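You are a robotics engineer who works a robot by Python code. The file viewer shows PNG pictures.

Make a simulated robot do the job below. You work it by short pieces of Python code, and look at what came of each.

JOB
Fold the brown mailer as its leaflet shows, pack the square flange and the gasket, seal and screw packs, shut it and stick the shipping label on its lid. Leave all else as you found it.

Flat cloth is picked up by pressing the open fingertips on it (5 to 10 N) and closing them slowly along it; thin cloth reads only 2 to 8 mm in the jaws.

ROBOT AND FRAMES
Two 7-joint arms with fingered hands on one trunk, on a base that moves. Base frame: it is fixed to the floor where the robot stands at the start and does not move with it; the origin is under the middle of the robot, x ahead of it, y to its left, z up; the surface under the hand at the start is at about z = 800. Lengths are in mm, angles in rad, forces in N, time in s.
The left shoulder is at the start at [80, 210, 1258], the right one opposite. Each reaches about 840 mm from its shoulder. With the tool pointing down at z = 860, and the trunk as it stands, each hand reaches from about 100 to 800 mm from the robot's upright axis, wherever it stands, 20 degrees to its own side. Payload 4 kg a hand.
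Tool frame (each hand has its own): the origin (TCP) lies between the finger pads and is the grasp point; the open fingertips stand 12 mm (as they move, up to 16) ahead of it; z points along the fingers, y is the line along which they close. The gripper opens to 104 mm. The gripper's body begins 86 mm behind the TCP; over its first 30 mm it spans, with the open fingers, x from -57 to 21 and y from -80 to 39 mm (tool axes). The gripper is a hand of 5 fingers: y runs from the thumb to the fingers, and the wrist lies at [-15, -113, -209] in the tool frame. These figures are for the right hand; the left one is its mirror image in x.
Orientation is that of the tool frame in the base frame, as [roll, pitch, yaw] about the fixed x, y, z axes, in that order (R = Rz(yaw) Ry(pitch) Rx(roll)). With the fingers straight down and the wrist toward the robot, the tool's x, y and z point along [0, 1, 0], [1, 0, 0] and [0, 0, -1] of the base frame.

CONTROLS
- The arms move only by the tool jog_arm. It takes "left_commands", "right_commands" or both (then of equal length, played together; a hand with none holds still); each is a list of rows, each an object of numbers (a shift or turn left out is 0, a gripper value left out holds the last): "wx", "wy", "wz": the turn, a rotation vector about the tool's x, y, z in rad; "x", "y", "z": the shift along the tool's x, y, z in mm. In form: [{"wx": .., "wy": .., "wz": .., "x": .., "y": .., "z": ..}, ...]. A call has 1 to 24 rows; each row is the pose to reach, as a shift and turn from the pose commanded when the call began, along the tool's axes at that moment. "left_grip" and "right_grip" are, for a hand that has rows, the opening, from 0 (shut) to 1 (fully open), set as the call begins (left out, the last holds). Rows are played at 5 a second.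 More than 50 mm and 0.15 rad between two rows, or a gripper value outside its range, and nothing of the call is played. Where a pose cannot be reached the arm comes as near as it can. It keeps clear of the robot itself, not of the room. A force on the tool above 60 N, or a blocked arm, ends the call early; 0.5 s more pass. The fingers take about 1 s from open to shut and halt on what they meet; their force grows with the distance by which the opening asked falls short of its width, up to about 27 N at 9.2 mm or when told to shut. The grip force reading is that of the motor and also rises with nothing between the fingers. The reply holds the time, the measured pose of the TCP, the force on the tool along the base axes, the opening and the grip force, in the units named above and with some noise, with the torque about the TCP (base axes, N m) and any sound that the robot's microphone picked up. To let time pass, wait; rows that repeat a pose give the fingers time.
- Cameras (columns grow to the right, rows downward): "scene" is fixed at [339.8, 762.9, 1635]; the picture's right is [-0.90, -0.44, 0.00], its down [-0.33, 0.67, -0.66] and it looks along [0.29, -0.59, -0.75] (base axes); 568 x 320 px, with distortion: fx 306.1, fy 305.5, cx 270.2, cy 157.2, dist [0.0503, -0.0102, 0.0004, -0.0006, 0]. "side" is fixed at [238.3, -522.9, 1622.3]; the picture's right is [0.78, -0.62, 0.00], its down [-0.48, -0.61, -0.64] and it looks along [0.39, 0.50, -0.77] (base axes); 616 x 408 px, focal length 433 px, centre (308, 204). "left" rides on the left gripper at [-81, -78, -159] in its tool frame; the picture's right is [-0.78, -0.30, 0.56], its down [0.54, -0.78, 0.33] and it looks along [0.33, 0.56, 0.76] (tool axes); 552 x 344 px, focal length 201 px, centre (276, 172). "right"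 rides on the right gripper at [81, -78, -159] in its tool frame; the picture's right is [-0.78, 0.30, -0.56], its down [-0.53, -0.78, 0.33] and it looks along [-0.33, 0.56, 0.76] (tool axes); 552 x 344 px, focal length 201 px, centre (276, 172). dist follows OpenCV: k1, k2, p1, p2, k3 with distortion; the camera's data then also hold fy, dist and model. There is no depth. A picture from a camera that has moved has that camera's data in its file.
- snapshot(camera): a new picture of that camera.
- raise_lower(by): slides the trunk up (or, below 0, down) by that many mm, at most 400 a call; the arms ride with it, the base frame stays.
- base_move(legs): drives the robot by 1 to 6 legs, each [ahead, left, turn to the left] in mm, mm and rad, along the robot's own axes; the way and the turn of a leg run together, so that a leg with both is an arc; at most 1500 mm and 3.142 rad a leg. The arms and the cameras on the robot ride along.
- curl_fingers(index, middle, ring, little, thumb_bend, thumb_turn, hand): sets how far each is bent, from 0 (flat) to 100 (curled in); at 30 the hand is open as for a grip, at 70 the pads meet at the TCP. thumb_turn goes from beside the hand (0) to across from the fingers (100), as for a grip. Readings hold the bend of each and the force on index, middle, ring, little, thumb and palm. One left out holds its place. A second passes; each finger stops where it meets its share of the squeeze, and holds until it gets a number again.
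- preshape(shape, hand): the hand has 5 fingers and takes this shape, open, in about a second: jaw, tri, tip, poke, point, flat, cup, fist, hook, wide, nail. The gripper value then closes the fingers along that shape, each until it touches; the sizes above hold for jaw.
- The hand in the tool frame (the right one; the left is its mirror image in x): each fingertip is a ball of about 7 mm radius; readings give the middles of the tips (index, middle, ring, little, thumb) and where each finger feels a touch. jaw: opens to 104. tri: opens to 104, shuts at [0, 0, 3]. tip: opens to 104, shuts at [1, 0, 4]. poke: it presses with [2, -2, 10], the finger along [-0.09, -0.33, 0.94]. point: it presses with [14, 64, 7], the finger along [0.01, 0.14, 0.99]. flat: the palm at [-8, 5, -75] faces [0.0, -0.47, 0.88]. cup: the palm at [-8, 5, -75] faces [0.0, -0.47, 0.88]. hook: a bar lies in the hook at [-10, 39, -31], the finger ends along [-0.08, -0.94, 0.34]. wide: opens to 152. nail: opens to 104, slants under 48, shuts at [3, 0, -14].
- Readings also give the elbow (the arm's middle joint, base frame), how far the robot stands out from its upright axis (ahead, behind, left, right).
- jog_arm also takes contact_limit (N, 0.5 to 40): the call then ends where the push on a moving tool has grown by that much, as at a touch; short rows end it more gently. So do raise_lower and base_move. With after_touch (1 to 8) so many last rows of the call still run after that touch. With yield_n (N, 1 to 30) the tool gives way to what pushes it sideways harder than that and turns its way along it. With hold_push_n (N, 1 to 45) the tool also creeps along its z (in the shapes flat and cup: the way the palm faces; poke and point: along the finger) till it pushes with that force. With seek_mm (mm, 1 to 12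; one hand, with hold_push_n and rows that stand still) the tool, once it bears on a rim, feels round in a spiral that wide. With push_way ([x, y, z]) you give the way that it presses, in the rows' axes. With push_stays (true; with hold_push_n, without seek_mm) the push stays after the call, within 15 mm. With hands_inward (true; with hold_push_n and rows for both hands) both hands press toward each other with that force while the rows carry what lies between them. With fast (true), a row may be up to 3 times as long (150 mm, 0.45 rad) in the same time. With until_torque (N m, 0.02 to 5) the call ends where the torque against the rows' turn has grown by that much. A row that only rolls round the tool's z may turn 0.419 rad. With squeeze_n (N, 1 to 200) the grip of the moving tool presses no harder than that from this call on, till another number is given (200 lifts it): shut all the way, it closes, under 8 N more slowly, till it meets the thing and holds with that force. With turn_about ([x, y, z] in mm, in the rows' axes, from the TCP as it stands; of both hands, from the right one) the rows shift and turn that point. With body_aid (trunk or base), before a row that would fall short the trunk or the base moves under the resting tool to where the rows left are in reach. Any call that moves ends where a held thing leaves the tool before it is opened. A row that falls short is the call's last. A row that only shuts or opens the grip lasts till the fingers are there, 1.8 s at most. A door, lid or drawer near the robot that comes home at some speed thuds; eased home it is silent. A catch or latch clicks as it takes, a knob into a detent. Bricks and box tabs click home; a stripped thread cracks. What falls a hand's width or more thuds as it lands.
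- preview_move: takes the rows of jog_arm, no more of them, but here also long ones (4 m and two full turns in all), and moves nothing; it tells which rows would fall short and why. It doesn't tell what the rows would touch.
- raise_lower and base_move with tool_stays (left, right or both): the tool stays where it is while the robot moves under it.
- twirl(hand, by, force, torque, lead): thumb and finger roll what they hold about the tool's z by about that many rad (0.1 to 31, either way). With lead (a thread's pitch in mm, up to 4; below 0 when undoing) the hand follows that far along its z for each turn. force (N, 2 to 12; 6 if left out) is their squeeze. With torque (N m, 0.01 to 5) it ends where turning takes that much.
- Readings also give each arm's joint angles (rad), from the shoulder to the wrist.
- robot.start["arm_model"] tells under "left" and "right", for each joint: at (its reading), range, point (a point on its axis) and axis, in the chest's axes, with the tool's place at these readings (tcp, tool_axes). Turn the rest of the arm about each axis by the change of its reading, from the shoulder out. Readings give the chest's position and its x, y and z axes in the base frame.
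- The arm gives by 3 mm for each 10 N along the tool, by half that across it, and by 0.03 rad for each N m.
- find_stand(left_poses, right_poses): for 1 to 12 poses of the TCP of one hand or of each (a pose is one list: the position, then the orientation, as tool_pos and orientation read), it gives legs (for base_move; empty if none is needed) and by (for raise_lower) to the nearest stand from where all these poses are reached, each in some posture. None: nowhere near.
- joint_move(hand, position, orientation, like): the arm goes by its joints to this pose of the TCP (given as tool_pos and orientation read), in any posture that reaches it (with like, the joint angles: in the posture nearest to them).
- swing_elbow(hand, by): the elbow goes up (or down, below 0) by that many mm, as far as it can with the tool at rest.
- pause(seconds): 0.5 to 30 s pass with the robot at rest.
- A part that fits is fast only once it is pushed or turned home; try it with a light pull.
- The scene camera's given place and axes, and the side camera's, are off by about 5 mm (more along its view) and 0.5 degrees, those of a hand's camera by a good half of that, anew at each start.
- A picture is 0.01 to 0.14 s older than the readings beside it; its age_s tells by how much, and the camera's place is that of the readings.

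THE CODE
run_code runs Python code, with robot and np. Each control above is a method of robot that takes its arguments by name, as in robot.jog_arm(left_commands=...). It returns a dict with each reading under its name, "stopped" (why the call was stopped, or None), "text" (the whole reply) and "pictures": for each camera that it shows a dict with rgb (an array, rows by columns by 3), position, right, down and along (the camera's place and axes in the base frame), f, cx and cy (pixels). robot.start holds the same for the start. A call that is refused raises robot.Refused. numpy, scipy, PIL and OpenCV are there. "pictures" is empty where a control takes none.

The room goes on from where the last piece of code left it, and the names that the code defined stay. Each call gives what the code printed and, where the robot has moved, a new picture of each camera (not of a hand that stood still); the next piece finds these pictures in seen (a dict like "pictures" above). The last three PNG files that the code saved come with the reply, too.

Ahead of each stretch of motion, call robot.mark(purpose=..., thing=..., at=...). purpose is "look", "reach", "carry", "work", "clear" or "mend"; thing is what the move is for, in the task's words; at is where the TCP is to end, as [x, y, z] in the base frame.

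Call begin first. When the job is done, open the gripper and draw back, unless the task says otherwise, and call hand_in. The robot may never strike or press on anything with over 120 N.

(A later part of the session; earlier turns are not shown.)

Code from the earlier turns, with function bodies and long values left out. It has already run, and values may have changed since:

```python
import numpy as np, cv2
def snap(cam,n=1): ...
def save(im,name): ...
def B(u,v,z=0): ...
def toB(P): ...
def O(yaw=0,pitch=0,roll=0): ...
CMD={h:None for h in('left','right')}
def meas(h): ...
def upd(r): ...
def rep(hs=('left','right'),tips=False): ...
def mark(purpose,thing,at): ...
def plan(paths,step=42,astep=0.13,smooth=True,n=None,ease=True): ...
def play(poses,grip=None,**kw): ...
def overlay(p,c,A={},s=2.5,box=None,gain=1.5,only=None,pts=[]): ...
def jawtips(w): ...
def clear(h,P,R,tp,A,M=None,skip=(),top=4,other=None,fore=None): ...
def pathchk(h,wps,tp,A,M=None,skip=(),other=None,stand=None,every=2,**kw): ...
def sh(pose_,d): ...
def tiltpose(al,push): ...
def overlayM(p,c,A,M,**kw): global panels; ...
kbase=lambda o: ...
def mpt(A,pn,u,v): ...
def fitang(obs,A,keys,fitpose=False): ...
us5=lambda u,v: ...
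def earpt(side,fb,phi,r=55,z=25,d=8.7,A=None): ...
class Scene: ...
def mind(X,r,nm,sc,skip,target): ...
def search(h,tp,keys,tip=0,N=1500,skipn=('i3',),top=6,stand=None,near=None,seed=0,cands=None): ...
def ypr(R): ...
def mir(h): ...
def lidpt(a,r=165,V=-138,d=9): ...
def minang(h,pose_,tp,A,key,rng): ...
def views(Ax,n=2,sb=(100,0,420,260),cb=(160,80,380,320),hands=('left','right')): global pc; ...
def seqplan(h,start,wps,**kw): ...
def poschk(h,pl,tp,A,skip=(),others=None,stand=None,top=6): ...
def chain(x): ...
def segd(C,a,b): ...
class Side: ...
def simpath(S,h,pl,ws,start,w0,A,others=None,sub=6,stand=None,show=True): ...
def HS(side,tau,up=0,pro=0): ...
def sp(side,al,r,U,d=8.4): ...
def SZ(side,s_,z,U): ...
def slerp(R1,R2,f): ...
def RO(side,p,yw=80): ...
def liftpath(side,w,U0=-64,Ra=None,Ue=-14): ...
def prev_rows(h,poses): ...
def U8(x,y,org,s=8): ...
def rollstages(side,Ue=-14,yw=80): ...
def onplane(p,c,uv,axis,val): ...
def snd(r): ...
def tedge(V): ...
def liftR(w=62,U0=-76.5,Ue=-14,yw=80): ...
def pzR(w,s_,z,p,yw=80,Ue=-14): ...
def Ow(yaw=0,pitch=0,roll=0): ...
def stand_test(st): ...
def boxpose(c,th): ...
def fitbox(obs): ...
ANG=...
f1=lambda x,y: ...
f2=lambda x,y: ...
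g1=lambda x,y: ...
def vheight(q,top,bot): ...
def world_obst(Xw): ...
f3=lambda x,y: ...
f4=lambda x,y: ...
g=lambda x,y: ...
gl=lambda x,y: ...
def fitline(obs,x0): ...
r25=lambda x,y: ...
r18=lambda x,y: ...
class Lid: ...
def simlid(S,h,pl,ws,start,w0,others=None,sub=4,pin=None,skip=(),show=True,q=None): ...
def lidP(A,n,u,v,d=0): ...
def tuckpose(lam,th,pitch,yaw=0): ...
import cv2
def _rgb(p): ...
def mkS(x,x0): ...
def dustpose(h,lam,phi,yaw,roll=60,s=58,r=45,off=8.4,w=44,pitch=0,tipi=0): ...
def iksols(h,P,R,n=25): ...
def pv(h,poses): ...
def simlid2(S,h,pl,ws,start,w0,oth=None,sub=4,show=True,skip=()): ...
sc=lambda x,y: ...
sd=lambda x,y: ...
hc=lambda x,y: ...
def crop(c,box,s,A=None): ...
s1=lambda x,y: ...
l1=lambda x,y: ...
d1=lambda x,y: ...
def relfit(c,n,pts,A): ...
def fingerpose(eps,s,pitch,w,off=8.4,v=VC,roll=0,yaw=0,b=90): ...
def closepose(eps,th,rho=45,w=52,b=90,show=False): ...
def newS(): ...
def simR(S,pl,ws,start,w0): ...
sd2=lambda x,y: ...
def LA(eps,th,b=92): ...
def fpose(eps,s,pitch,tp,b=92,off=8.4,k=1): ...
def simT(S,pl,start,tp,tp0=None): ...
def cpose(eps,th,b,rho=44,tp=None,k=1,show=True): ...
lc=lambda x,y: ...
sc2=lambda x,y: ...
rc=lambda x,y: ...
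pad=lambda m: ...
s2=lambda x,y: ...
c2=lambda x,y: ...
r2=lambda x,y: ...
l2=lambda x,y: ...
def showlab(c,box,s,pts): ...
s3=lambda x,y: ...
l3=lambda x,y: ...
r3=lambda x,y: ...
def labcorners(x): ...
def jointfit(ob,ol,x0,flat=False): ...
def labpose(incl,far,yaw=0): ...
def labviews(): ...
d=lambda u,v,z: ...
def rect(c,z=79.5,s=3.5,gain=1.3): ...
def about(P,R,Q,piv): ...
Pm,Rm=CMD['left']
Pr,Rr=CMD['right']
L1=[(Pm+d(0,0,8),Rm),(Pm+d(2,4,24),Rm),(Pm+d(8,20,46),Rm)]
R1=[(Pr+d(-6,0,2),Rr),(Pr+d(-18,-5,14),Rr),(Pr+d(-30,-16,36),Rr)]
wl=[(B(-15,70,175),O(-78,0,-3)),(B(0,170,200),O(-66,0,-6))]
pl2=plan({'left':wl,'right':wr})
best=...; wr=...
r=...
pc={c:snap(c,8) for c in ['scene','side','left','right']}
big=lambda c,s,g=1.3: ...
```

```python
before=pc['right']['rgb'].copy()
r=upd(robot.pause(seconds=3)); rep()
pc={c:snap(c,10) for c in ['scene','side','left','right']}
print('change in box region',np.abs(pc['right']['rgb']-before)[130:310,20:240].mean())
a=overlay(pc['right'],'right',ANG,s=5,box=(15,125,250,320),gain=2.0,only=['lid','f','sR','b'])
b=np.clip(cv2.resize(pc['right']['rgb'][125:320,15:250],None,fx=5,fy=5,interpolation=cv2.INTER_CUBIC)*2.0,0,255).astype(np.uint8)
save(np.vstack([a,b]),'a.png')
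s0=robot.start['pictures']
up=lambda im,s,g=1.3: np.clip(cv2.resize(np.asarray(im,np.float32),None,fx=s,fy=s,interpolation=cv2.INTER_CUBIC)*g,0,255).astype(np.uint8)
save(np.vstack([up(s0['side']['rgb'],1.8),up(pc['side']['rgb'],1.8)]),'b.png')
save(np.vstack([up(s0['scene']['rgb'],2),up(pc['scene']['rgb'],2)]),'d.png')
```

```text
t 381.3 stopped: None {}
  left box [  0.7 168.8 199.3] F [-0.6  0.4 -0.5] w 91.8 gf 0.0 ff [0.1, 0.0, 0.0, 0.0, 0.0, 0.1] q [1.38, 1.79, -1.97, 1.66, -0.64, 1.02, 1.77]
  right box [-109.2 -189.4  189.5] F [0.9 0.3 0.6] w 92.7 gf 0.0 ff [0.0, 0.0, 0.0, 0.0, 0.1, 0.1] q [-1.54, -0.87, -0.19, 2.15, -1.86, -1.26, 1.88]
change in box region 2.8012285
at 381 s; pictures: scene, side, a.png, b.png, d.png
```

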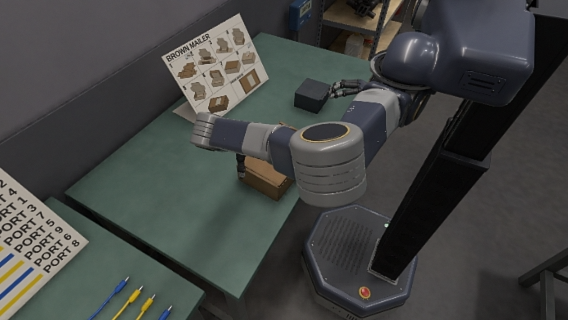

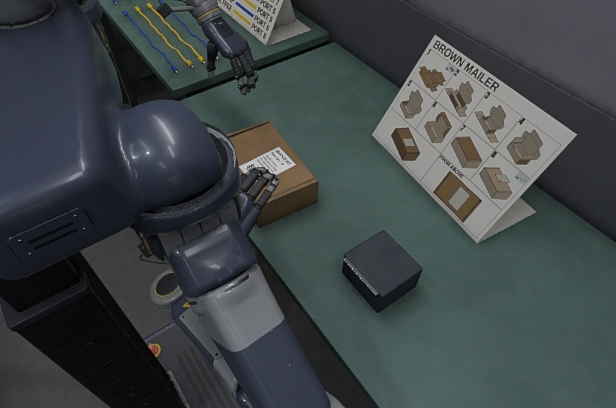

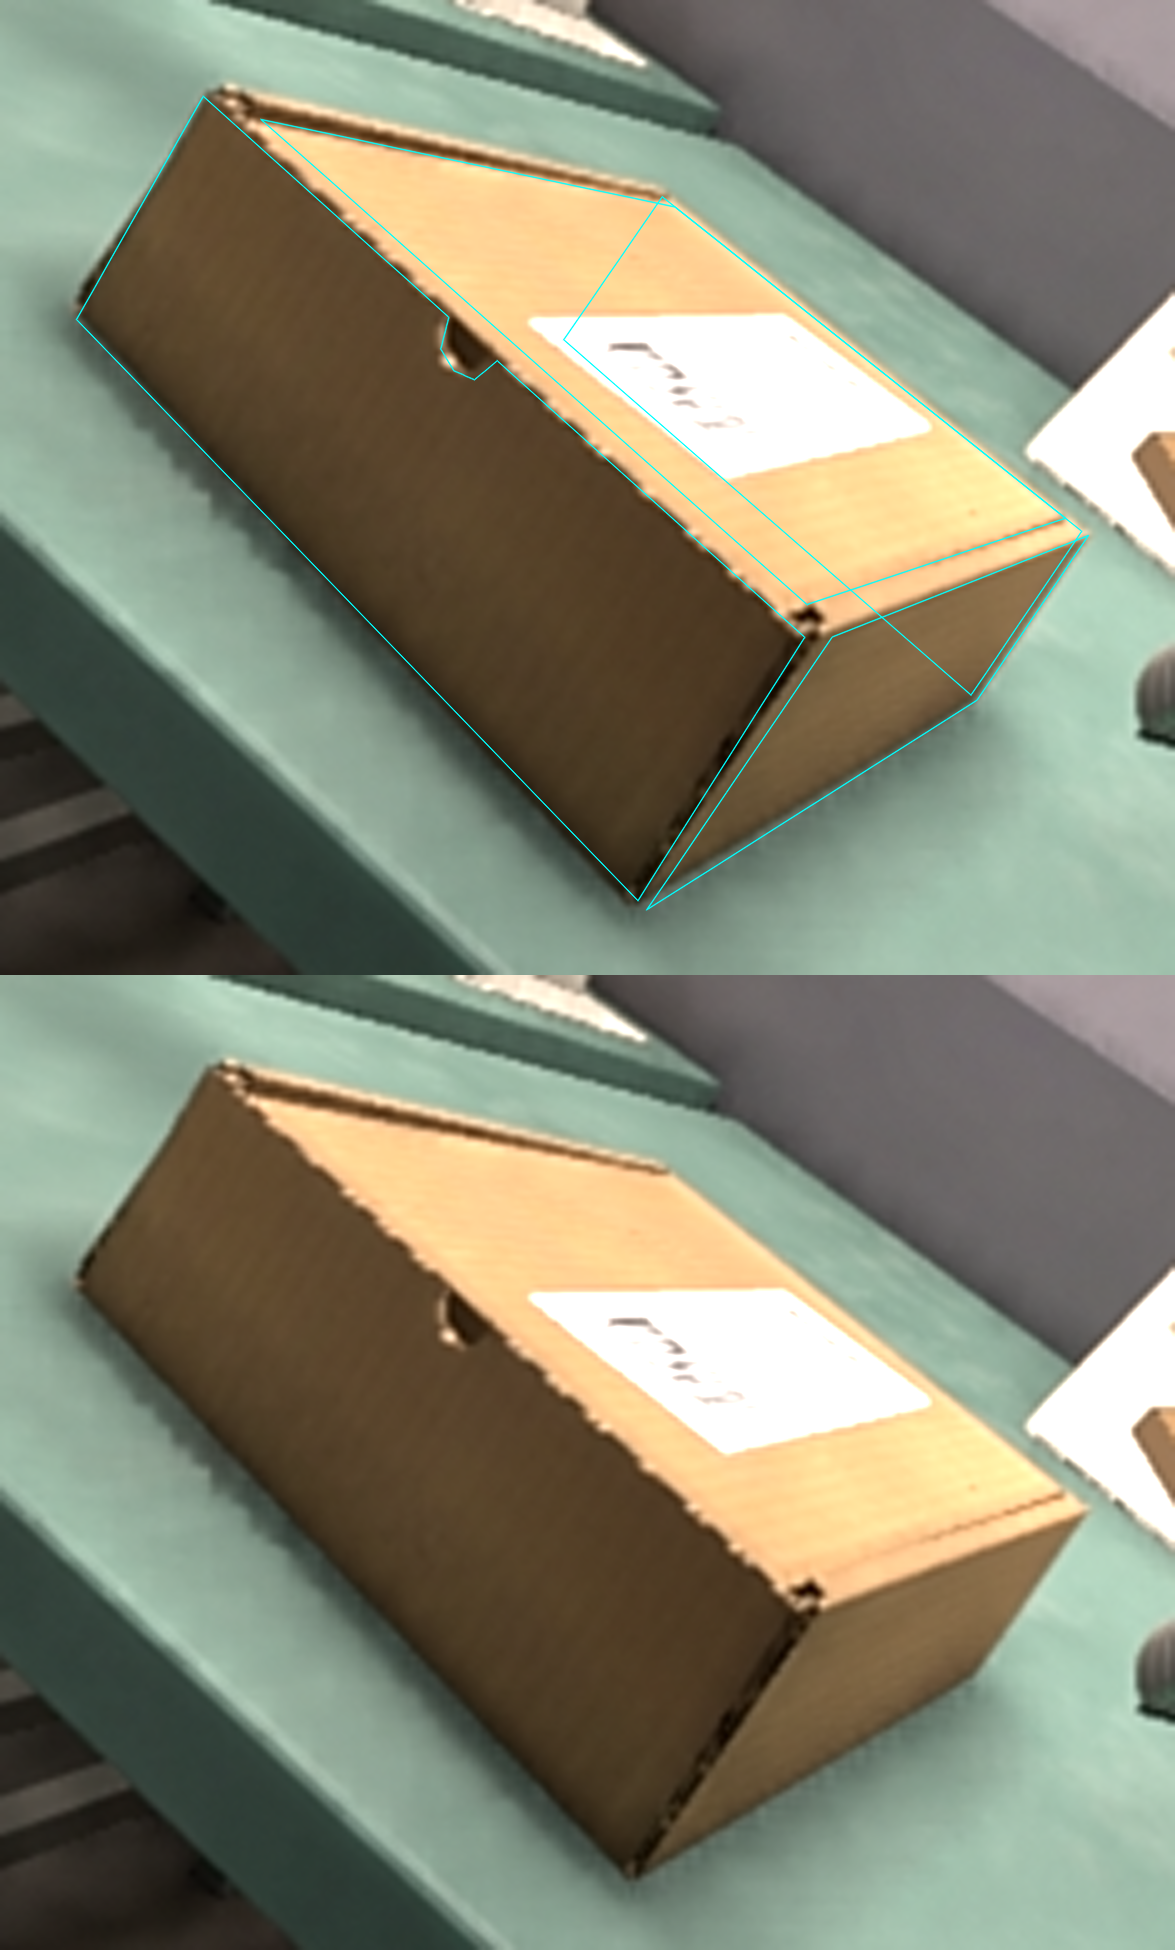

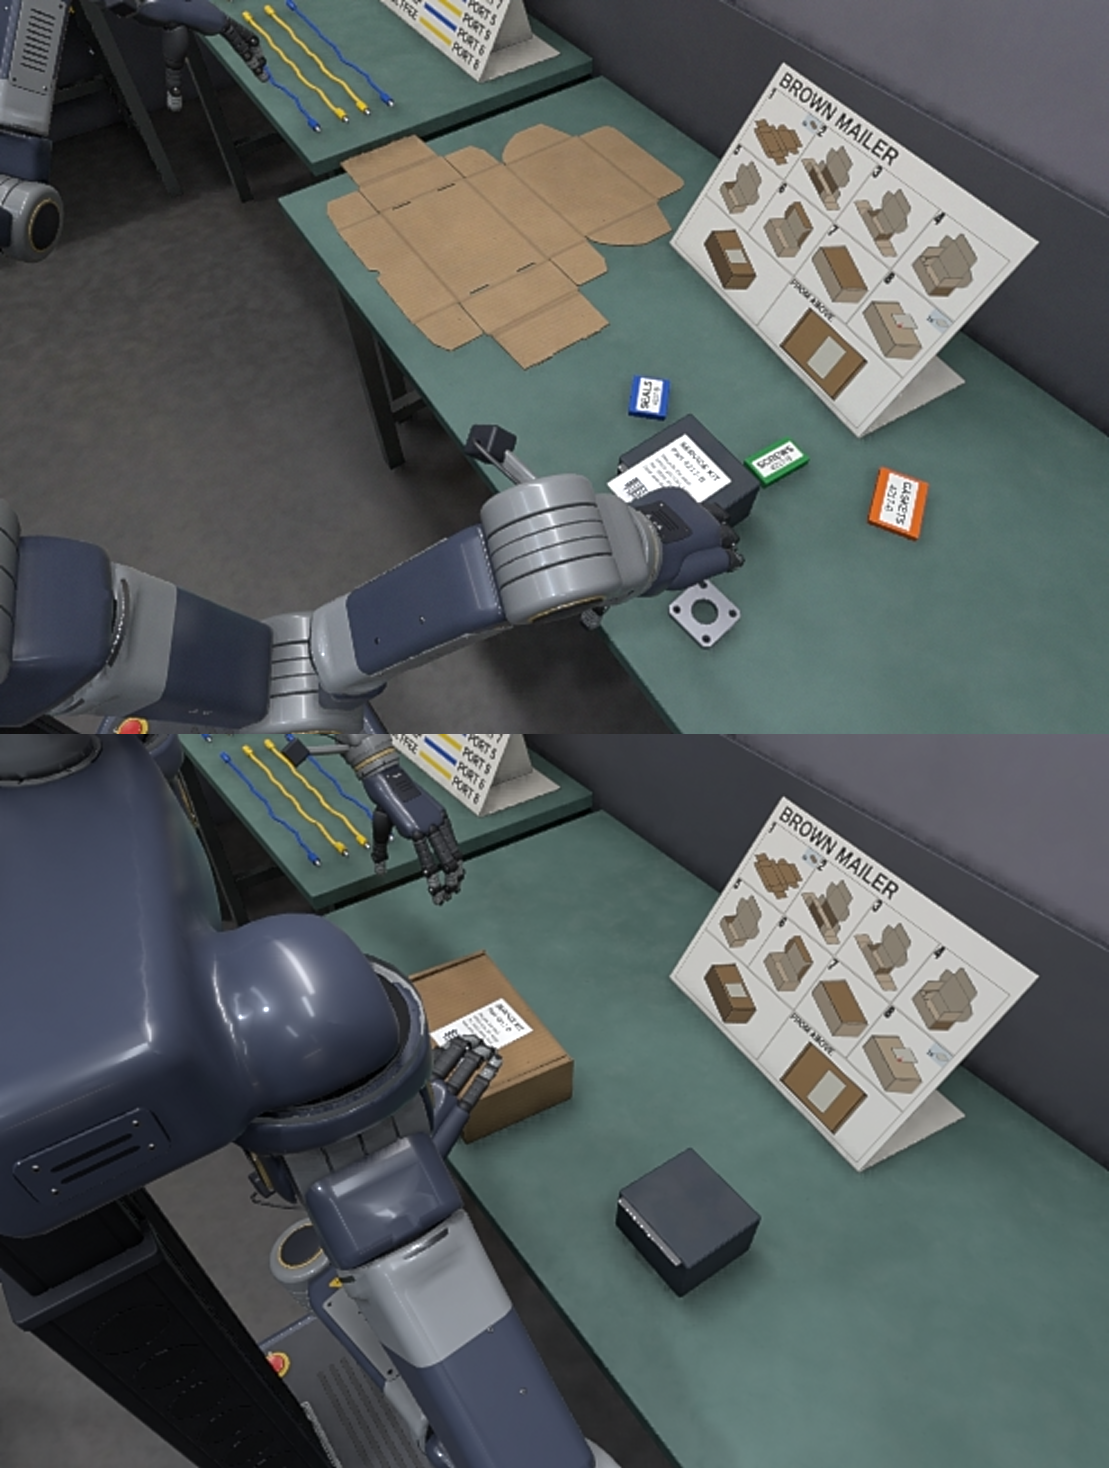

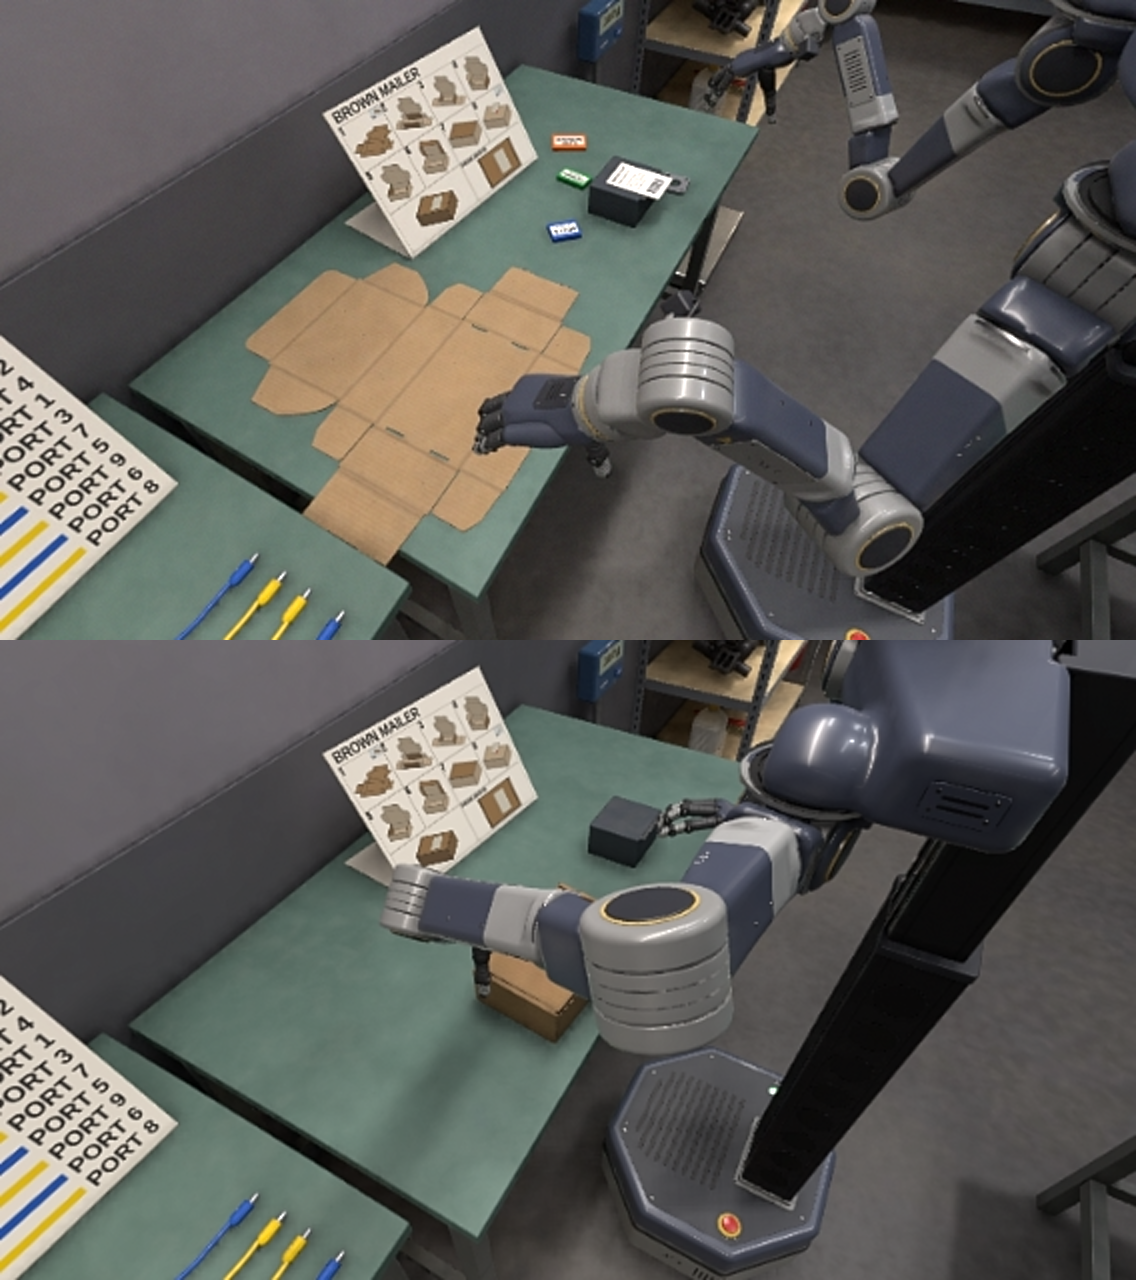

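Request:
hand_in()

```text
Handed in.
```

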